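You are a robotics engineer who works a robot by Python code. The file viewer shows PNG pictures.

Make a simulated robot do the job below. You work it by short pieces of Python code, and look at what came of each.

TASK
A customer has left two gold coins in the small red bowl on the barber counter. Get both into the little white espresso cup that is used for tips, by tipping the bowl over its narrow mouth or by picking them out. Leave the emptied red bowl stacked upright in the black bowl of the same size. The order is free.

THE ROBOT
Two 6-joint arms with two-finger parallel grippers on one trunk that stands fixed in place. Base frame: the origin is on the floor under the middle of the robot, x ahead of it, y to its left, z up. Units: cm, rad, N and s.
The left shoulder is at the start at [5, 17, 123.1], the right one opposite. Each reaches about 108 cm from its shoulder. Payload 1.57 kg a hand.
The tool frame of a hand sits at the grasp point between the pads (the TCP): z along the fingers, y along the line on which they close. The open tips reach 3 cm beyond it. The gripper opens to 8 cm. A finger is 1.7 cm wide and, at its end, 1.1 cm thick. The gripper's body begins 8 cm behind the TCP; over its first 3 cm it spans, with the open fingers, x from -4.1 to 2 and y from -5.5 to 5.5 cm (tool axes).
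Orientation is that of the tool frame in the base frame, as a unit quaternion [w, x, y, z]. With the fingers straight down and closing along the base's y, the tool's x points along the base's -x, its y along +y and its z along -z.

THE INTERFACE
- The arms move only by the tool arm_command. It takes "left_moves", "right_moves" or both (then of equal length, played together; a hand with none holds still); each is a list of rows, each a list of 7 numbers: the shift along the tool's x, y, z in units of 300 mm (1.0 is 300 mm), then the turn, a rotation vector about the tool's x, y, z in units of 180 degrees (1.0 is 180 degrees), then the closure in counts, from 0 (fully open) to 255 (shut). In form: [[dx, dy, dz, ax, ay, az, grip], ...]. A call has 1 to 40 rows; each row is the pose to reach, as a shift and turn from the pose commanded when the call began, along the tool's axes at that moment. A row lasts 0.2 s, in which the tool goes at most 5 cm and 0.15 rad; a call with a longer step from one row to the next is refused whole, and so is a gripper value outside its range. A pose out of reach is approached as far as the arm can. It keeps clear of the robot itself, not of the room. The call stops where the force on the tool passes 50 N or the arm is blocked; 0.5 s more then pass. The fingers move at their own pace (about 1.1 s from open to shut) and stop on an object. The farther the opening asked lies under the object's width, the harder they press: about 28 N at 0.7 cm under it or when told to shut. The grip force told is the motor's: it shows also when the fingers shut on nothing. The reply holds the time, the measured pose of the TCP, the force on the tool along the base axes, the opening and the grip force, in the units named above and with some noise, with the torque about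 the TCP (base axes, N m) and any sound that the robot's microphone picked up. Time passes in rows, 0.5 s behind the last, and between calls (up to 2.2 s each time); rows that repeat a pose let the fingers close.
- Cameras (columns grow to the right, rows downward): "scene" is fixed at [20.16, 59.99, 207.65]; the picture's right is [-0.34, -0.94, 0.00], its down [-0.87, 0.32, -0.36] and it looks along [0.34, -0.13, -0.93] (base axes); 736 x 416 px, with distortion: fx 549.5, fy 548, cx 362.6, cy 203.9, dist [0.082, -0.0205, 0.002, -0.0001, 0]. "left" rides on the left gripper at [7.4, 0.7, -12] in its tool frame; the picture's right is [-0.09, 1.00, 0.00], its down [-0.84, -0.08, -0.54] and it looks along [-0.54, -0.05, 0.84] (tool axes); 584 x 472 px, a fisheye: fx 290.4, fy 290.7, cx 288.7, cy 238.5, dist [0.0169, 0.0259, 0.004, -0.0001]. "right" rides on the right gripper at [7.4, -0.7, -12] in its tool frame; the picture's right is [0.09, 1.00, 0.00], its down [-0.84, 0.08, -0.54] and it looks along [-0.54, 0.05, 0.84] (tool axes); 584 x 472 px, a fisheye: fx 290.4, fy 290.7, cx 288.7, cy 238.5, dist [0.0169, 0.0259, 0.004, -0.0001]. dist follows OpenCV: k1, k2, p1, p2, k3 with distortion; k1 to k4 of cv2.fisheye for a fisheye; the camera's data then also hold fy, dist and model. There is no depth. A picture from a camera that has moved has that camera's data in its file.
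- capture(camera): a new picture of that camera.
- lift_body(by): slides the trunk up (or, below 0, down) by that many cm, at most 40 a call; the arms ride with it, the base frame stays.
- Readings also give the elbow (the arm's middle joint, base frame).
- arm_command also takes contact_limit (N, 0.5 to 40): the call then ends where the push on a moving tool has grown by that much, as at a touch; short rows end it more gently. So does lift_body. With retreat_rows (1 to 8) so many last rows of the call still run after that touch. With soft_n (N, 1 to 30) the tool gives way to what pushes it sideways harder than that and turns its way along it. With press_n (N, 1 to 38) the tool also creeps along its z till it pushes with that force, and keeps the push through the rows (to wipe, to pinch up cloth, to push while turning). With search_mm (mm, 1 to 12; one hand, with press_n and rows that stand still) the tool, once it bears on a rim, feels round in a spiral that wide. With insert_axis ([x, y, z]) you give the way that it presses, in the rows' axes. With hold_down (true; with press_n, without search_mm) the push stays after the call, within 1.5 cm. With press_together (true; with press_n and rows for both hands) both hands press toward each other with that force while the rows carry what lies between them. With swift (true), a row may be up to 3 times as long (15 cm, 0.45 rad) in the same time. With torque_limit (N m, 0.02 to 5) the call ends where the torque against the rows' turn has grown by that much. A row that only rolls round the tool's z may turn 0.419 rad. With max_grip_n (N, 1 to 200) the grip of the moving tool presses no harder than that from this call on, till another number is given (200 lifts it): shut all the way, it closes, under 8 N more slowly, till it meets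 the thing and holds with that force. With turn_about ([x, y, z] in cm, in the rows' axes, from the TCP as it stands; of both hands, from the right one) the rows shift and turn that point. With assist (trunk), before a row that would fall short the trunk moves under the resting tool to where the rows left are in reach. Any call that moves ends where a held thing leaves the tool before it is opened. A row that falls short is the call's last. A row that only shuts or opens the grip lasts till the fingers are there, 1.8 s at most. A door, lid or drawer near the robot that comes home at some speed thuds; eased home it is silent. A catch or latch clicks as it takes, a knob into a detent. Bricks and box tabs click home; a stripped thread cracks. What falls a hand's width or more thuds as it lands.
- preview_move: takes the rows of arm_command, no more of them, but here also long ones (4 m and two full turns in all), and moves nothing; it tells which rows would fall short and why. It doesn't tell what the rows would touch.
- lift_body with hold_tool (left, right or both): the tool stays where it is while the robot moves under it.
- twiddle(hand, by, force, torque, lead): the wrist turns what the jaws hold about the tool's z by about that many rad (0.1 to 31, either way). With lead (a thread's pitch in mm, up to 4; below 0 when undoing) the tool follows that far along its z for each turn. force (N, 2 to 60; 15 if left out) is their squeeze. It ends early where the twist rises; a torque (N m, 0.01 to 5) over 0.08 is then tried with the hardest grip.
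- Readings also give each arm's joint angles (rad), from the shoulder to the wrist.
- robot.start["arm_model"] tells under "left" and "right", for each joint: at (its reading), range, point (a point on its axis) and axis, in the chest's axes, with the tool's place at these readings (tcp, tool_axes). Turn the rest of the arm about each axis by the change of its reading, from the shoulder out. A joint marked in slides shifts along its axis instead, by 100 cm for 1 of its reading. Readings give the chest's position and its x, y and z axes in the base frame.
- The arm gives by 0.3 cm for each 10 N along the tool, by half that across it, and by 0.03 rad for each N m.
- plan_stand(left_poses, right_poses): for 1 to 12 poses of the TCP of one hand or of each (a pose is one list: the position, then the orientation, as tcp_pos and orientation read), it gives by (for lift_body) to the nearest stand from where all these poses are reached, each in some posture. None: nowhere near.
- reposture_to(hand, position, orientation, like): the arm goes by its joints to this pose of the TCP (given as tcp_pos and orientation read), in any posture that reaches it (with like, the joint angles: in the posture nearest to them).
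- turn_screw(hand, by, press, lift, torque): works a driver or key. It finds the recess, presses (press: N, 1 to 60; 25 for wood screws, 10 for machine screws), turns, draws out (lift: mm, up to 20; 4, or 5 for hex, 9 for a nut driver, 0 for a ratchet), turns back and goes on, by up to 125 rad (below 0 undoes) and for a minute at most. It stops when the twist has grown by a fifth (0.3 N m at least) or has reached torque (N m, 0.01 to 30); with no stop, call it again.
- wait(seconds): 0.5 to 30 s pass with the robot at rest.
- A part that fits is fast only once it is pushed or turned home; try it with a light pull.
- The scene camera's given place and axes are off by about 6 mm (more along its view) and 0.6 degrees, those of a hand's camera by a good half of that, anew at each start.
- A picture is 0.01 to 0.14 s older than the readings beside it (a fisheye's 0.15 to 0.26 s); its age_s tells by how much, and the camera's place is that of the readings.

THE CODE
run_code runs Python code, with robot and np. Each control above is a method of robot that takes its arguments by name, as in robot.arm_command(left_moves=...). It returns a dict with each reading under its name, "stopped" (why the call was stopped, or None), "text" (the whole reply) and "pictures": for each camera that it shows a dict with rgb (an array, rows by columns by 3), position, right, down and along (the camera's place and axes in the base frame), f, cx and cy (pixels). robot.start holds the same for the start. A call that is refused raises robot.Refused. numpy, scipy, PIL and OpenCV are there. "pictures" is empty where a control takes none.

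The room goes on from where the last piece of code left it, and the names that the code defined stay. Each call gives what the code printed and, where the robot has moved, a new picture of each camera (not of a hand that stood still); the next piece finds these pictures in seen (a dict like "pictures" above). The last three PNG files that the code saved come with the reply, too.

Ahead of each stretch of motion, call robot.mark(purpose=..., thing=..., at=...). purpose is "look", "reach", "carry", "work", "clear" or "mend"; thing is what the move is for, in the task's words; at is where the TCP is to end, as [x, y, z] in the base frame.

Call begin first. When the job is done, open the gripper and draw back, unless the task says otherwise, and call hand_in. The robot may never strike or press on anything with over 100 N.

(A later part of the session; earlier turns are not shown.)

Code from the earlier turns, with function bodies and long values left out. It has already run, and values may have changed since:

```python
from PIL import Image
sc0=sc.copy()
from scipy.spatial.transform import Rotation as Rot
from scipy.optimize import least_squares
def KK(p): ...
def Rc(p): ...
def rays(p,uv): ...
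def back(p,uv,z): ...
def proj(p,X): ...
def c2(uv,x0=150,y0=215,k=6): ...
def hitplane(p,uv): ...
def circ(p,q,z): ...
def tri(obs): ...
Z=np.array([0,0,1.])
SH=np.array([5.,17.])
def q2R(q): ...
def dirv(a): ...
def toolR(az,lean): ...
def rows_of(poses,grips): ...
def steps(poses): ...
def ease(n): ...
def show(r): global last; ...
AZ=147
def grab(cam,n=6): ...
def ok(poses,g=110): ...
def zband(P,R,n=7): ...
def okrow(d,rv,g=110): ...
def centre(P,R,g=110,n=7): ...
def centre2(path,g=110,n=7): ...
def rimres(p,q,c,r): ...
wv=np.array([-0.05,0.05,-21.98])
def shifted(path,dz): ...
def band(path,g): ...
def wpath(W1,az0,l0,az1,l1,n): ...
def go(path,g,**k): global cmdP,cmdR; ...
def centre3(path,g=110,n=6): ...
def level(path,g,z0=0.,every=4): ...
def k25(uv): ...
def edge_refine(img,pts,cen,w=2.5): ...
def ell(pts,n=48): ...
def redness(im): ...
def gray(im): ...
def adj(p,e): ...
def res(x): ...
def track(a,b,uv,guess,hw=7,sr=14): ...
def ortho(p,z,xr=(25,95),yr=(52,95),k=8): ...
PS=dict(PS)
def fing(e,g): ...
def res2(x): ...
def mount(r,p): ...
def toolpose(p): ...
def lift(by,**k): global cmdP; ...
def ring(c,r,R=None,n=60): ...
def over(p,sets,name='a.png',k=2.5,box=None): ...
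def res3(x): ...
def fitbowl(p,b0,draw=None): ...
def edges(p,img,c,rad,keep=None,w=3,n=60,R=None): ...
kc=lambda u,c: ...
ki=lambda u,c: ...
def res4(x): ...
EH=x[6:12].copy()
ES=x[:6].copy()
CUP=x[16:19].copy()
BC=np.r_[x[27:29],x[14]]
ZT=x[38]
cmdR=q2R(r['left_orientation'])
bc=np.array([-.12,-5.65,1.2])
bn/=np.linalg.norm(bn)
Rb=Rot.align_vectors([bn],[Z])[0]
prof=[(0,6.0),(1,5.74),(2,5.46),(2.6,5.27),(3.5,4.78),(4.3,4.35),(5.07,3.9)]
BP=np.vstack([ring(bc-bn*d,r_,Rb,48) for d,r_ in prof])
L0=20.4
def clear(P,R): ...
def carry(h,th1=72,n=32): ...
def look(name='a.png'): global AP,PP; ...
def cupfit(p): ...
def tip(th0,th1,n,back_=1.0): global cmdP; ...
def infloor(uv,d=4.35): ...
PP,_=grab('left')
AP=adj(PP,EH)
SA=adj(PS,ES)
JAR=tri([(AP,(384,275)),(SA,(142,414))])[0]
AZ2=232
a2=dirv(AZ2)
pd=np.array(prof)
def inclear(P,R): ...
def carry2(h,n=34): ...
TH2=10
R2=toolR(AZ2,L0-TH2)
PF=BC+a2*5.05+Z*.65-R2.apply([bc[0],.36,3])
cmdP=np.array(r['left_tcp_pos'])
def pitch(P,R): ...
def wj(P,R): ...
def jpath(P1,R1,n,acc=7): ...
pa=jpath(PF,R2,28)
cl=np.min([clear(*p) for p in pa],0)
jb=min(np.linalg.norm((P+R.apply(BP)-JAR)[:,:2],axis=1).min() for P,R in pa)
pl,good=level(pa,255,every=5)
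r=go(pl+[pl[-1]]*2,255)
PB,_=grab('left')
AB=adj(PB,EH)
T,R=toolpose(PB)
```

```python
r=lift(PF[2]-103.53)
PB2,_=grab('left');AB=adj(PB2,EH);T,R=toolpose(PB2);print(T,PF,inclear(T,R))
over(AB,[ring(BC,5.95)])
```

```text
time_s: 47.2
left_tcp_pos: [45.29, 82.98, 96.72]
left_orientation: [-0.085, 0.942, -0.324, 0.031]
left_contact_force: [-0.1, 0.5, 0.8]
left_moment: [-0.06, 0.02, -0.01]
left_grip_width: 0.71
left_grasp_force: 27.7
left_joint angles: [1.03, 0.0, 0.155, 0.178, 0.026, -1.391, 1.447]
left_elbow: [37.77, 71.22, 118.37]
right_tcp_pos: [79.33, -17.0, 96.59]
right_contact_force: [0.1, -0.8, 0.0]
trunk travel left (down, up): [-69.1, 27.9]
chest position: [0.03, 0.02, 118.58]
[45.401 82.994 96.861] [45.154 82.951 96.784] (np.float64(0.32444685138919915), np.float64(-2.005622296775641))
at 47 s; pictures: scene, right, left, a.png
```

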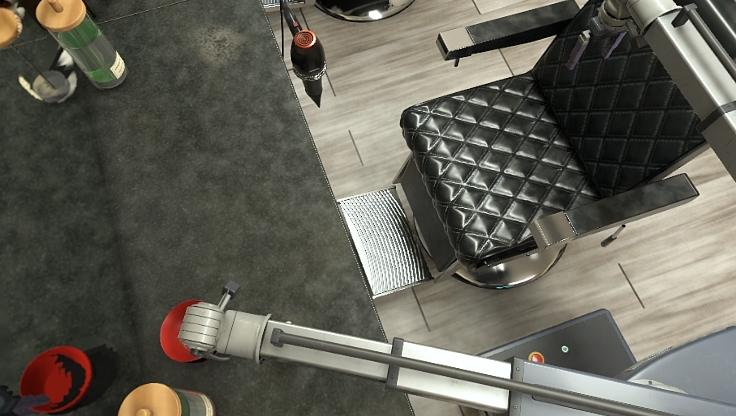

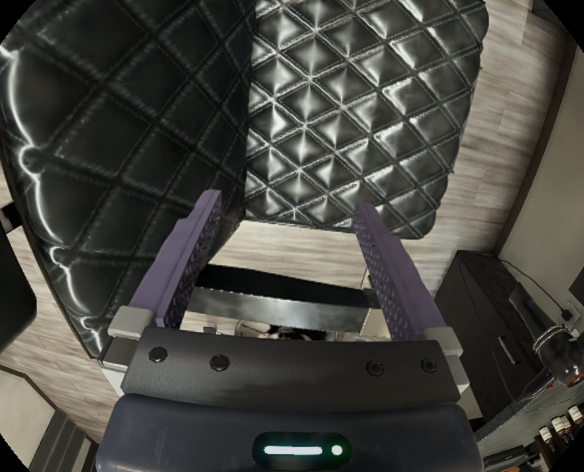

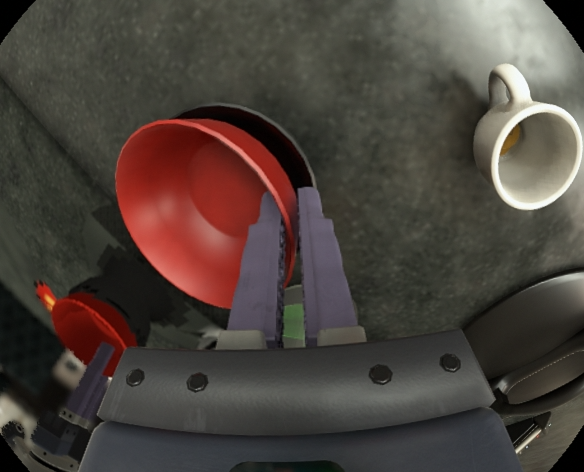

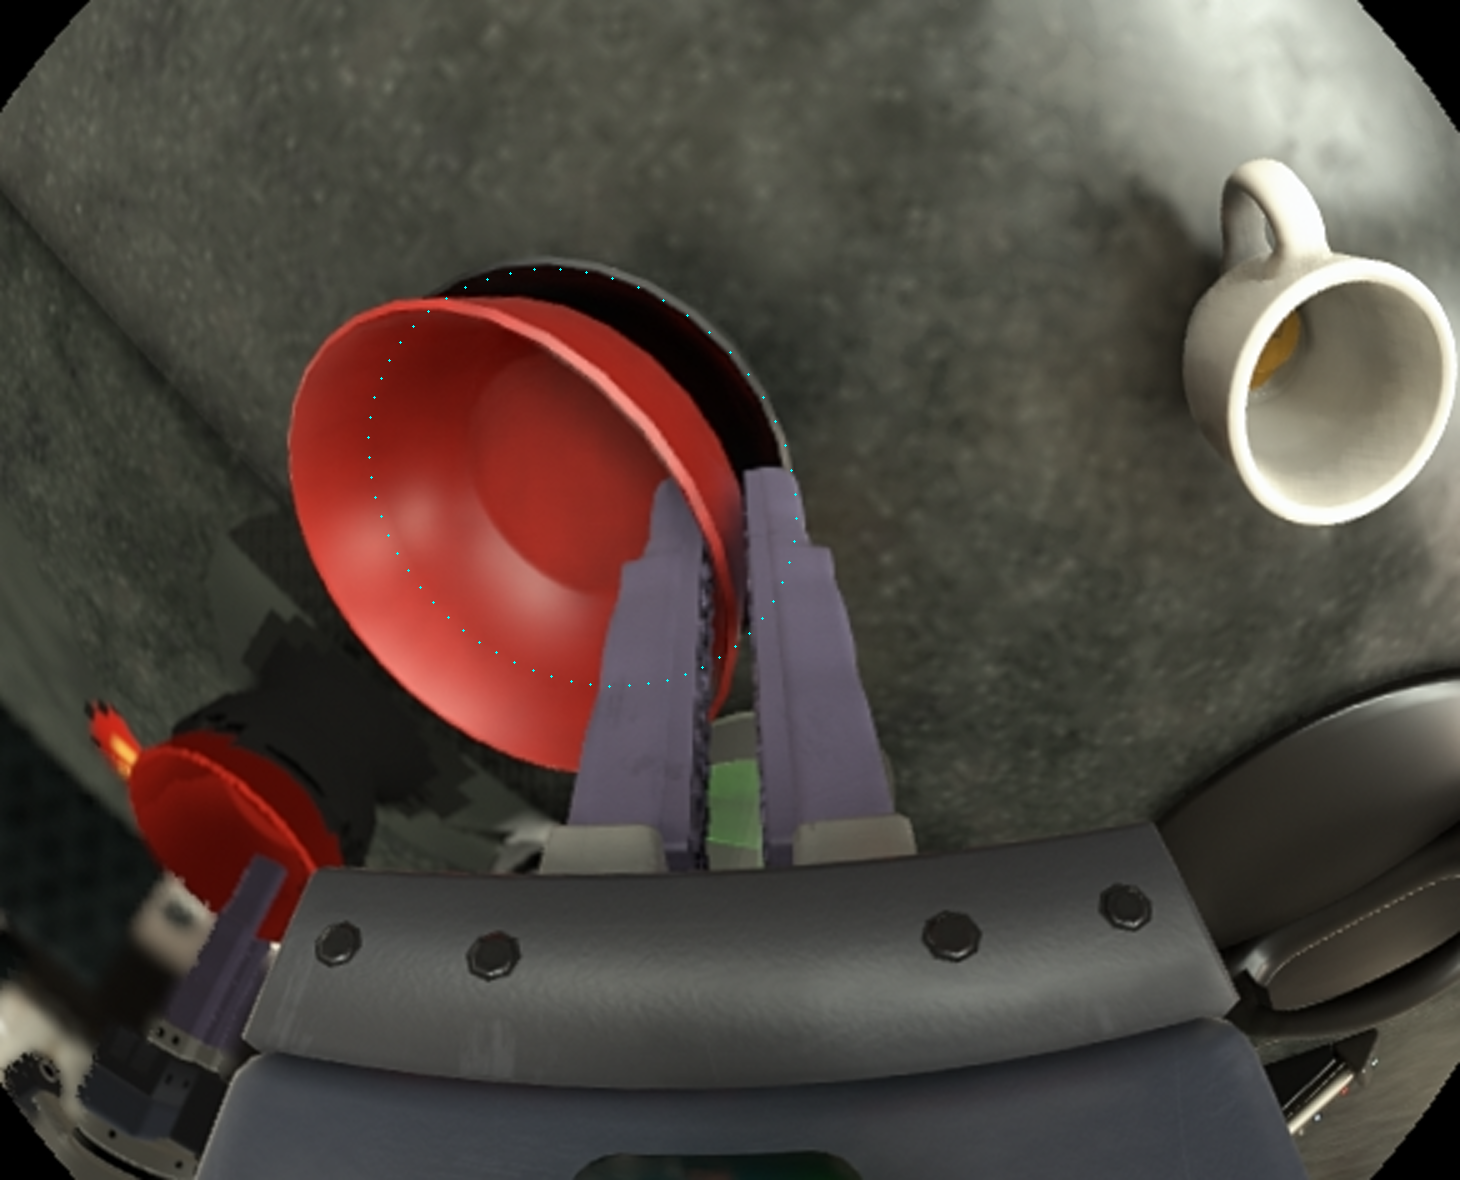

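```python
robot.mark(purpose='clear',thing='red bowl in the black bowl',at=[45.3,83.0,96.8])
r=robot.arm_command(left_moves=[[0,0,0,0,0,0,g] for g in (216,204,192,180,168,154,138,118,118)]); show(r)
PC,_=grab('left');AC=adj(PC,EH);T,R=toolpose(PC)
over(AC,[ring(BC,5.95),ring(BC+Z*.9,5.99)],k=5,box=(110,80,370,310))
```

```text
time_s: 49.7
left_tcp_pos: [45.29, 82.98, 96.72]
left_orientation: [-0.087, 0.942, -0.324, 0.029]
left_contact_force: [-0.2, -0.3, 0.3]
left_mean force: [0.01, -0.08, -0.22]
left_moment: [-0.02, 0.01, 0.01]
left_grip_width: 4.28
left_grasp_force: 0.1
left_joint angles: [1.028, 0.0, 0.154, 0.178, 0.021, -1.388, 1.449]
left_elbow: [37.65, 71.05, 118.57]
right_tcp_pos: [79.33, -16.99, 96.58]
right_contact_force: [0.1, 0.0, 0.6]
left joints allow a turn about the tool's z of: [4.363, -1.571]
trunk travel left (down, up): [-69.1, 27.9]
chest position: [0.04, 0.02, 118.57]
at 50 s; pictures: scene, left, a.png
```

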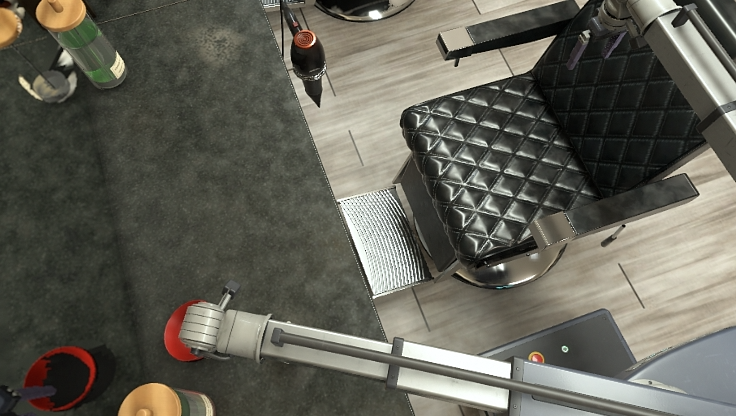

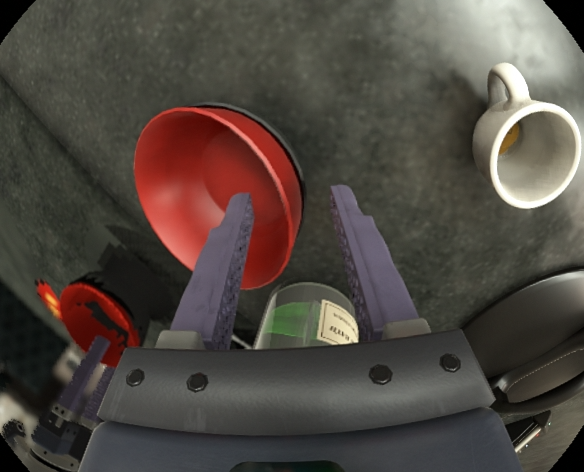

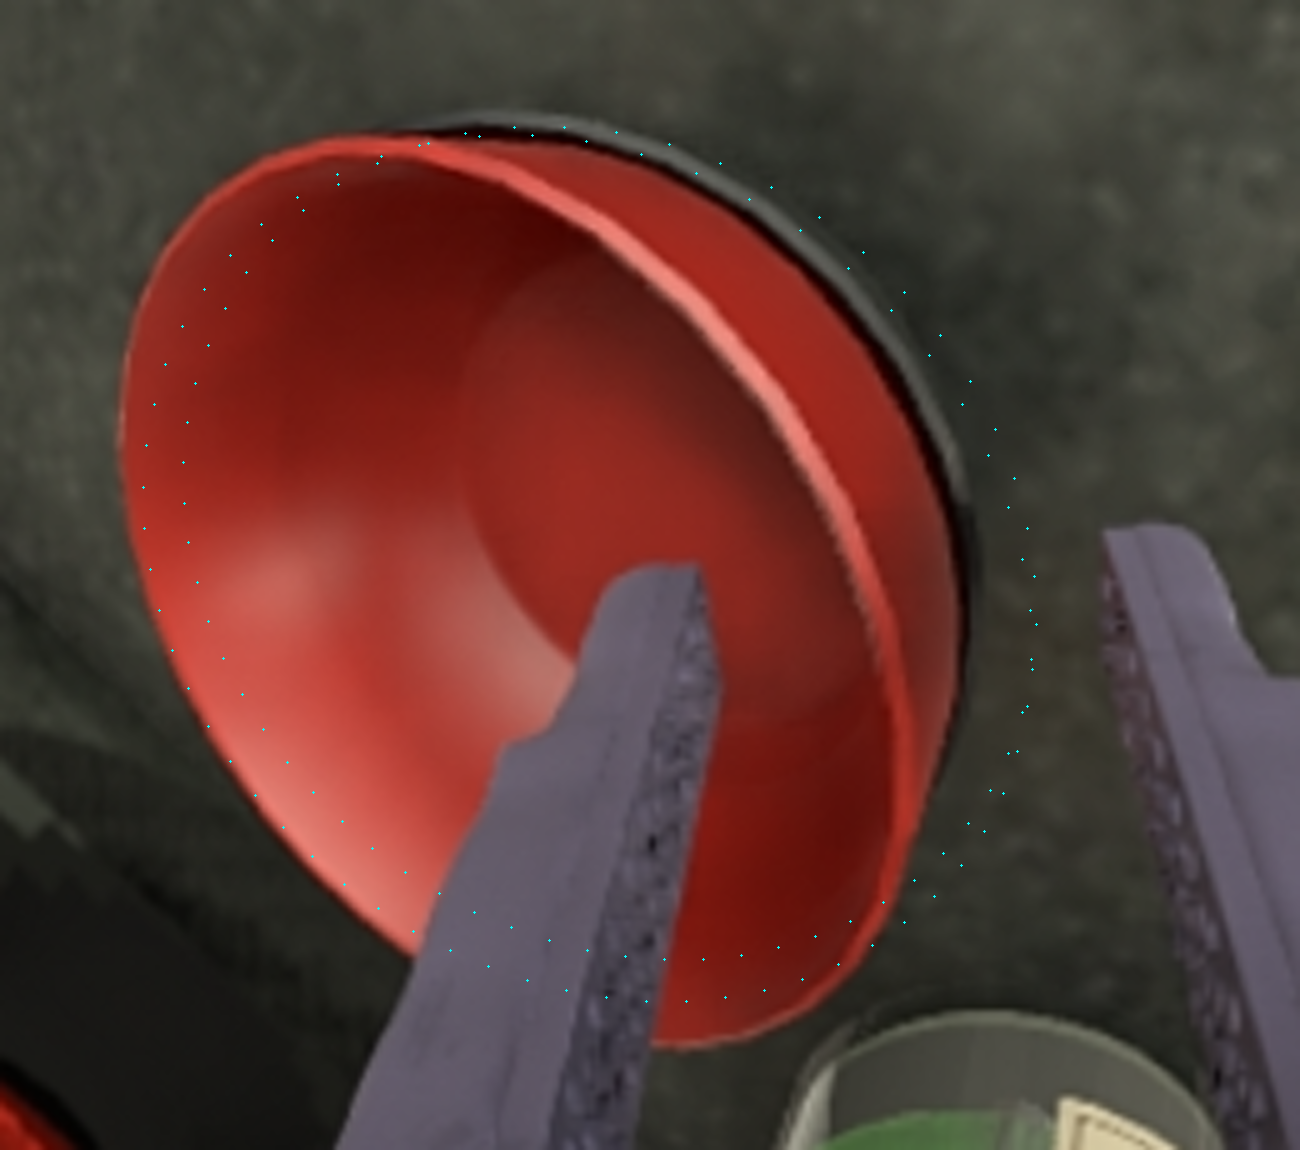

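```python
def fitrim(p,sets,c0,n0=Z):
    def f_(a):
        n=Rot.from_rotvec([a[3],a[4],0]).apply(n0); o=p['position']; out=[]
        for uv,r_ in sets:
            d=rays(p,uv); out.append(np.linalg.norm(o+d*(((a[:3]-o)@n)/(d@n))[:,None]-a[:3],axis=1)-r_)
        return np.concatenate(out)
    g=least_squares(f_,np.r_[c0,0,0],loss='soft_l1',f_scale=.05); n=Rot.from_rotvec([g.x[3],g.x[4],0]).apply(n0)
    print('centre',g.x[:3],'tilt',np.degrees(np.arccos(n[2])).round(1),'high side az',(np.degrees(np.arctan2(-n[1],-n[0]))%360).round(),'rms',g.fun.std().round(3))
    return g.x[:3],n
eo=c2([(370,135),(300,145),(230,182),(165,245),(130,330),(119,440),(135,570),(180,690),(245,795),(330,890),(405,950),(690,1049),(770,1030),(840,985),(890,912),(915,830)],110,80,5)
em=c2([(500,176),(600,224),(690,297),(780,402),(845,520),(885,630),(903,730)],110,80,5)
rc_,rn_=fitrim(AC,[(eo,5.99),(em,5.87)],BC+Z)
eb=c2([(470,118),(560,120),(660,154),(760,210),(850,290),(915,380),(955,460)],110,80,5)
print('black',circ(AC,eb,BC[2]),least_squares(lambda a:rimres(AC,eb,np.r_[a,BC[2]],5.87),BC[:2]).x,BC)
for y in (-2.14,2.14): print('tip',(T+R.apply([0,y,3])-rc_)@np.c_[a2,np.cross(Z,a2),Z])
```

```text
centre [48.927 87.475 95.202] tilt 14.2 high side az 235.0 rms 0.028
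black [48.816 87.804  6.164] [48.878 87.492] [48.284 87.152 93.119]
tip [ 3.123 -0.148 -0.825]
tip [ 7.33  -0.138 -1.616]
at 50 s; pictures: none, as the robot has not moved
```

```python
tgt=rc_+dirv(234)*5.8; tgt[2]=BC[2]+1.95
PT=tgt-R2.apply([0,0,3])
robot.mark(purpose='mend',thing='red bowl upright in the black bowl',at=[float(v) for v in PT])
r=lift(3.6); assert r['stopped'] is None
cmdP=np.array(r['left_tcp_pos'])
path=wpath(PT+R2.apply(wv),AZ2,L0-TH2,AZ2,L0-TH2,4)
pl,good=level(path,252,every=3); assert len(good)>=5
r=go(pl,252)
r=lift(PT[2]-r['left_tcp_pos'][2],contact_limit=3.0)
PC2,_=grab('left');AC=adj(PC2,EH);T,R=toolpose(PC2); print((T+R.apply([0,0,3])-rc_)@np.c_[a2,np.cross(Z,a2),Z])
BC=np.array([48.88,87.49,BC[2]])
over(AC,[ring(BC,5.95),ring(BC+Z*1.9,5.99)],k=5,box=(90,80,350,310))
```

```text
time_s: 50.9
left_tcp_pos: [45.29, 83.0, 100.4]
left_orientation: [-0.088, 0.942, -0.324, 0.029]
left_contact_force: [0.4, 0.3, 0.0]
left_moment: [-0.03, 0.03, 0.0]
left_grip_width: 4.28
left_grasp_force: 0.1
left_joint angles: [1.028, 0.0, 0.154, 0.176, 0.023, -1.386, 1.447]
left_elbow: [37.63, 71.0, 122.36]
right_tcp_pos: [79.33, -16.86, 100.04]
right_contact_force: [-0.5, 0.0, 0.2]
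trunk travel left (down, up): [-72.7, 24.3]
chest position: [-0.02, 0.16, 122.18]
off [-0.025 -0.004  0.017  0.038] good [-0.25, -0.2, -0.15, -0.1, -0.05, -0.0, 0.05, 0.1, 0.15, 0.2]
time_s: 52.0
left_tcp_pos: [45.21, 82.4, 100.42]
left_orientation: [-0.088, 0.942, -0.324, 0.029]
left_contact_force: [-0.1, -0.2, -0.3]
left_moment: [0.01, 0.0, -0.01]
left_grip_width: 0.0
left_grasp_force: 21.9
left_joint angles: [1.025, 0.0, 0.152, 0.175, 0.021, -1.386, 1.452]
left_elbow: [37.39, 70.66, 122.21]
right_tcp_pos: [79.33, -16.87, 100.05]
right_contact_force: [0.0, 0.1, 0.6]
left joints allow a turn about the tool's z of: [4.363, -1.571]
trunk travel left (down, up): [-72.7, 24.3]
chest position: [-0.03, 0.16, 122.18]
cmd [ 45.184  82.356 100.413] err [0.026 0.044 0.007] [ 0.005 -0.001  0.001]
time_s: 54.1
left_tcp_pos: [45.28, 82.38, 97.96]
left_orientation: [-0.088, 0.942, -0.324, 0.029]
left_contact_force: [-0.3, -0.1, -0.1]
left_moment: [0.03, -0.01, 0.03]
left_grip_width: 0.0
left_grasp_force: 21.3
left_joint angles: [1.025, 0.0, 0.152, 0.175, 0.021, -1.386, 1.452]
left_elbow: [37.79, 70.46, 119.77]
right_tcp_pos: [79.23, -16.93, 97.61]
right_contact_force: [0.8, -0.1, 0.4]
trunk travel left (down, up): [-70.3, 26.7]
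chest position: [0.1, 0.06, 119.7]
[ 5.7    0.259 -0.14 ]
at 54 s; pictures: scene, right, left, a.png
```

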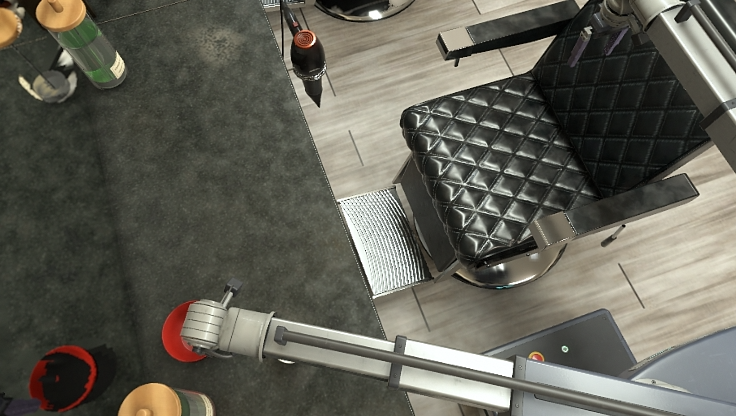

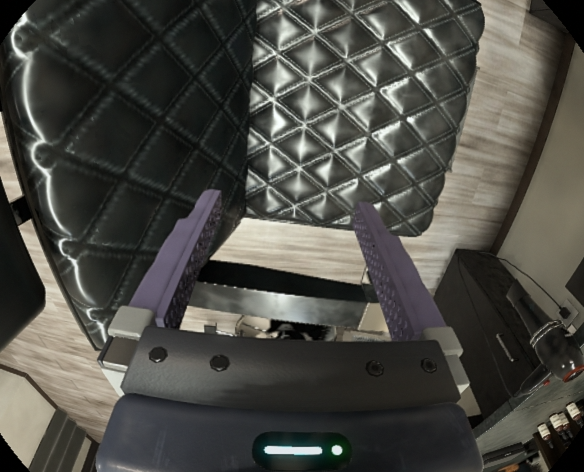

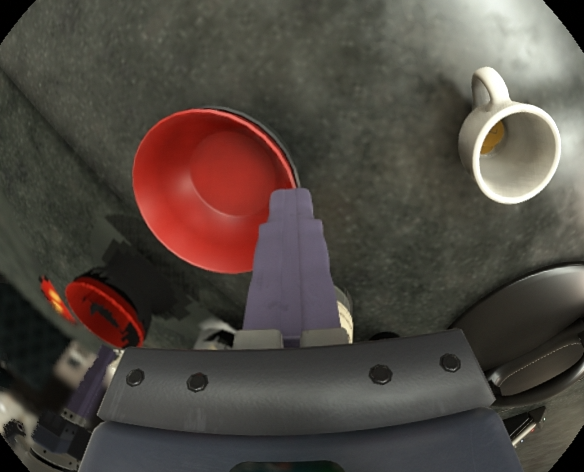

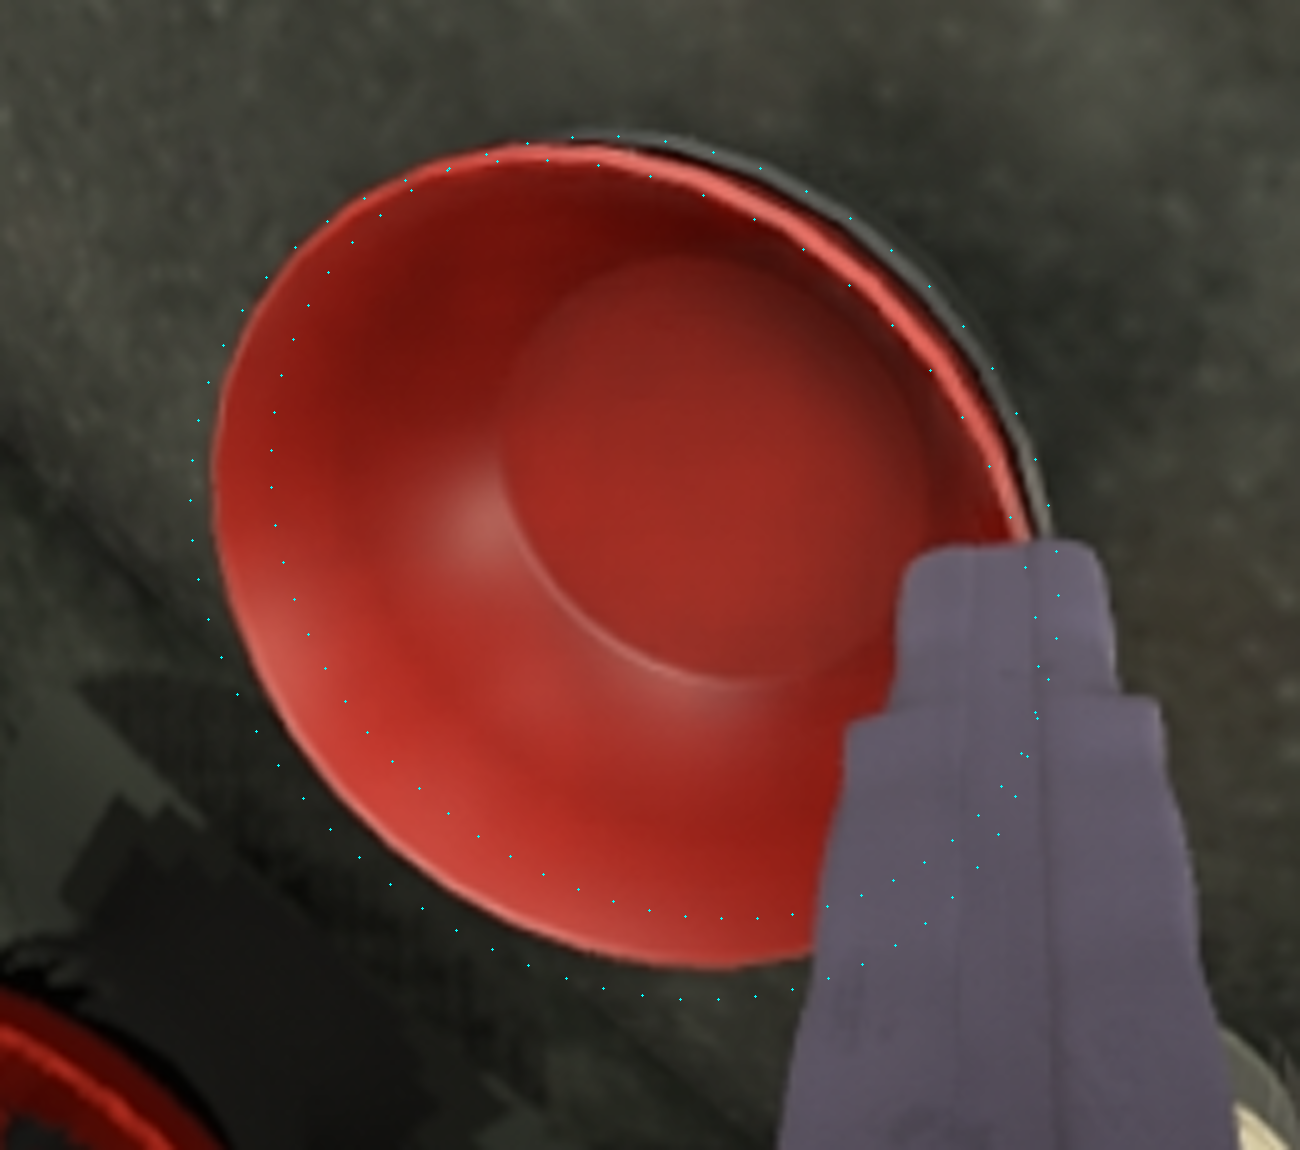

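```python
eo=c2([(540,142),(470,153),(380,190),(300,250),(240,338),(211,470),(225,590),(270,705),(345,810),(440,886),(560,943),(700,968),(800,955)],90,80,5)
em=c2([(620,159),(720,186),(800,232),(880,297),(950,376),(995,455),(1020,530)],90,80,5)
rc_,rn_=fitrim(AC,[(eo,5.99),(em,5.87)],BC+Z)
eb=c2([(600,133),(670,141),(760,170),(850,222),(930,291),(990,370),(1025,450),(1044,530)],90,80,5)
print('black',least_squares(lambda a:rimres(AC,eb,np.r_[a,BC[2]],5.87),BC[:2]).x,BC)
```

```text
centre [48.97  87.509 94.332] tilt 1.3 high side az 69.0 rms 0.021
black [48.979 87.448] [48.88  87.49  93.119]
at 54 s; pictures: none, as the robot has not moved
```

```python
PE=np.array([50.,64.,107.6])
robot.mark(purpose='clear',thing='stacked bowls and espresso cup',at=[float(v) for v in PE])
r=lift(10); assert r['stopped'] is None
cmdP=np.array(r['left_tcp_pos'])
pa=jpath(PE,toolR(150,0),16,acc=4); print(steps(pa))
gr=[max(0,252-36*(i+1)) for i in range(16)]
pl,good=level(pa,gr,every=4); assert len(good)>=5
r=go(pl,gr)
PZ,_=grab('left');AZ_=adj(PZ,EH);SZ,_=grab('scene')
u=proj(AZ_,CUP)[0].astype(int); print(u)
Image.fromarray(PZ['rgb'][max(0,u[1]-45):u[1]+45,u[0]-55:u[0]+45]).resize((1000,900),Image.BICUBIC).save('a.png')
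Image.fromarray(np.hstack([sc0[215:416,110:350],SZ['rgb'][215:416,110:350]])).resize((1440,603),Image.BICUBIC).save('b.png')
Image.fromarray(SZ['rgb'][315:370,262:317]).resize((770,770),Image.BICUBIC).save('c.png')
```

```text
time_s: 55.8
left_tcp_pos: [45.26, 82.27, 107.91]
left_orientation: [-0.087, 0.942, -0.324, 0.029]
left_contact_force: [0.2, -0.7, 0.1]
left_moment: [-0.01, -0.02, -0.02]
left_grip_width: 0.0
left_grasp_force: 21.7
left_joint angles: [1.025, 0.0, 0.152, 0.175, 0.023, -1.388, 1.45]
left_elbow: [37.41, 70.45, 129.55]
right_tcp_pos: [79.31, -16.86, 107.64]
right_contact_force: [-0.1, -0.2, -0.3]
trunk travel left (down, up): [-80.3, 16.7]
chest position: [0.17, 0.19, 129.77]
(np.float64(1.5139913481286857), 0.11091732541294275)
off [-0.025 -0.006  0.012  0.031  0.05   0.044  0.037  0.031  0.025  0.003
 -0.019 -0.041 -0.063 -0.067 -0.072 -0.076] good [-0.1, -0.05, -0.0, 0.05, 0.1]
time_s: 59.5
left_tcp_pos: [49.91, 64.03, 107.64]
left_orientation: [0.001, -0.499, 0.867, 0.001]
left_contact_force: [0.6, 0.9, 0.3]
left_moment: [-0.02, 0.0, -0.02]
left_grip_width: 7.99
left_grasp_force: 0.0
left_joint angles: [0.808, 0.0, 0.113, 0.134, 0.0, -1.569, 0.236]
left_elbow: [42.87, 56.92, 129.72]
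right_tcp_pos: [79.31, -16.89, 107.64]
right_contact_force: [-0.7, 0.3, -0.7]
left joints allow a turn about the tool's z of: [3.142, -2.618]
trunk travel left (down, up): [-80.3, 16.7]
chest position: [0.18, 0.15, 129.78]
cmd [ 50.     64.    107.464] err [-0.09   0.03   0.176] [ 0.003 -0.001 -0.003]
[420 144]
at 60 s; pictures: scene, right, left, a.png, b.png, c.png
```

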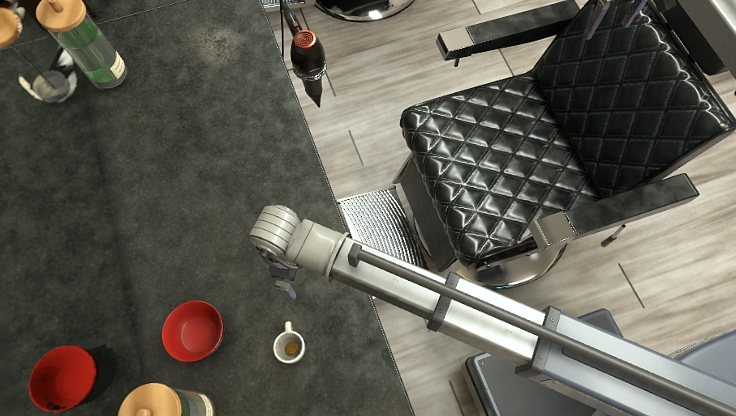

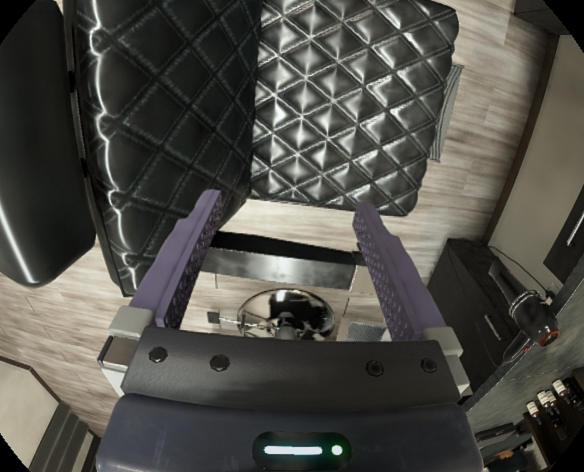

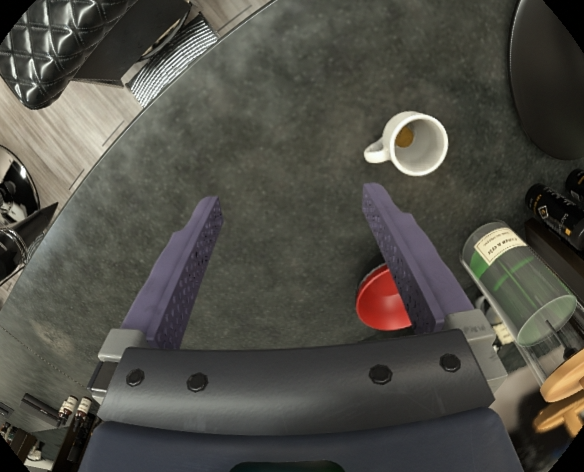

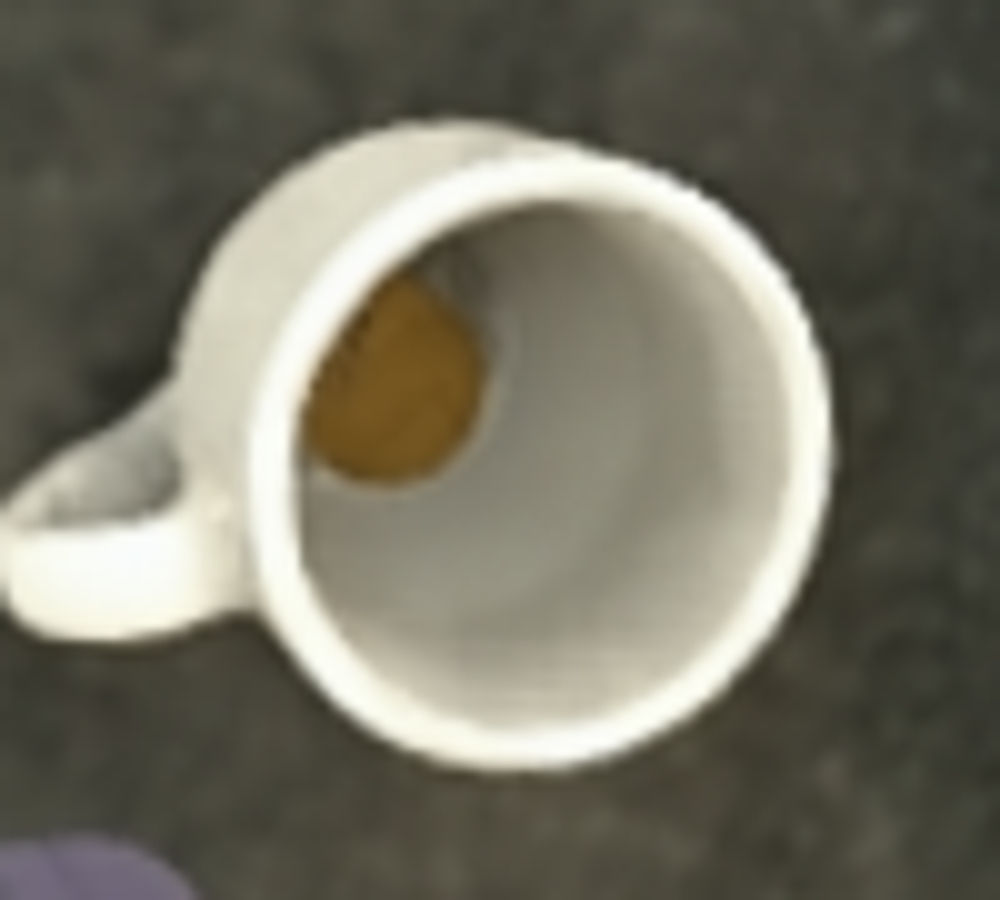

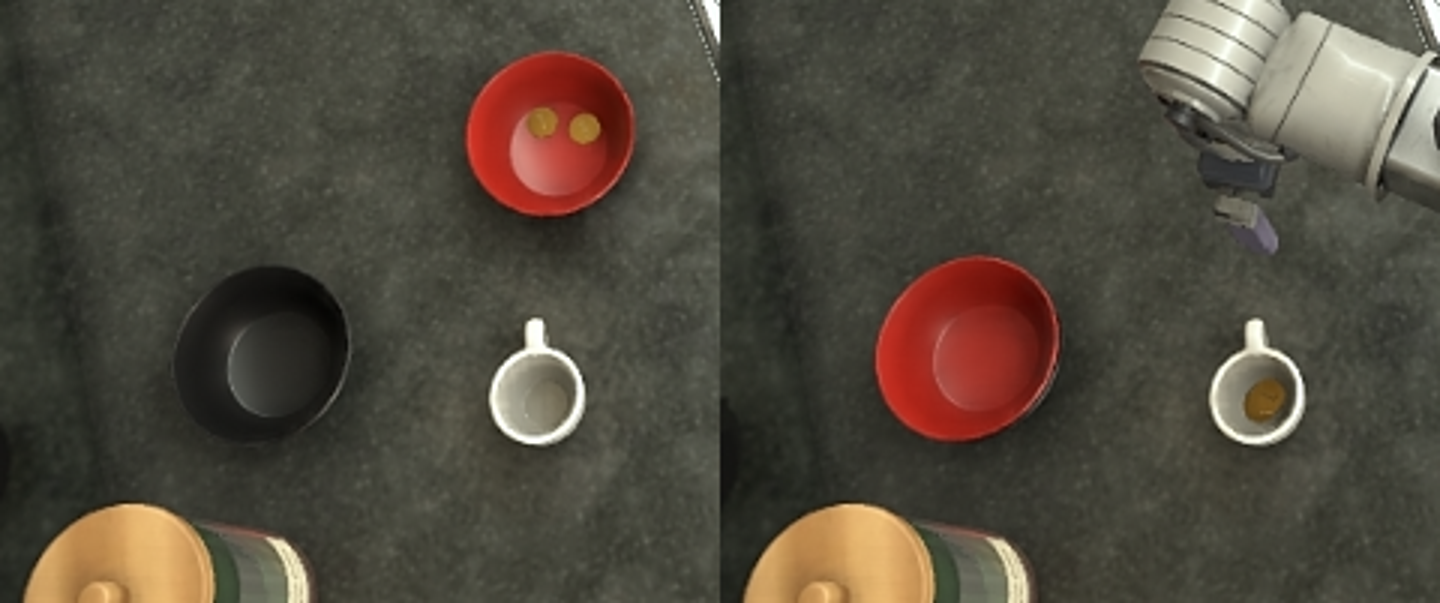

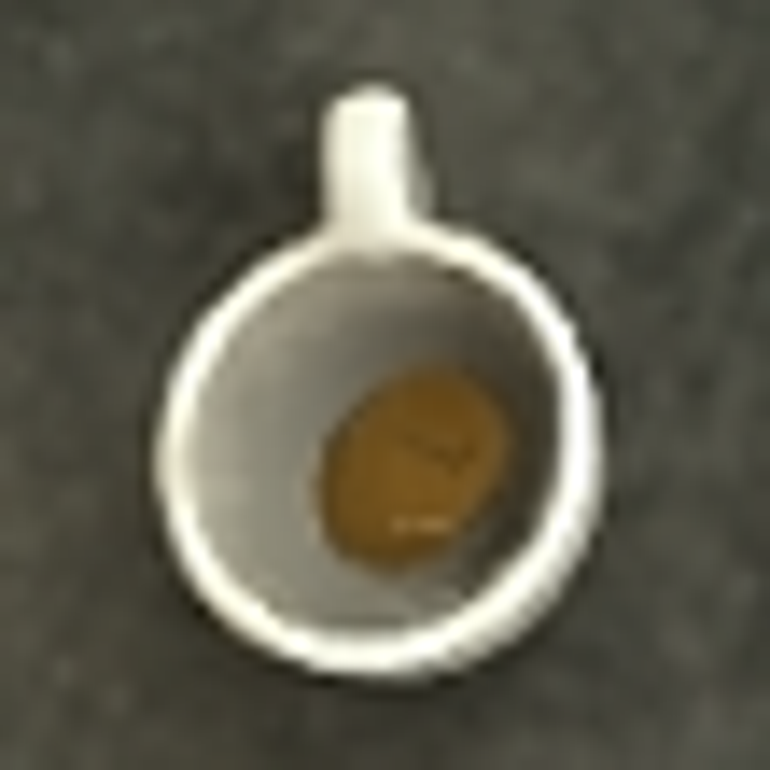

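Request:
hand_in()

```text
Handed in.
```

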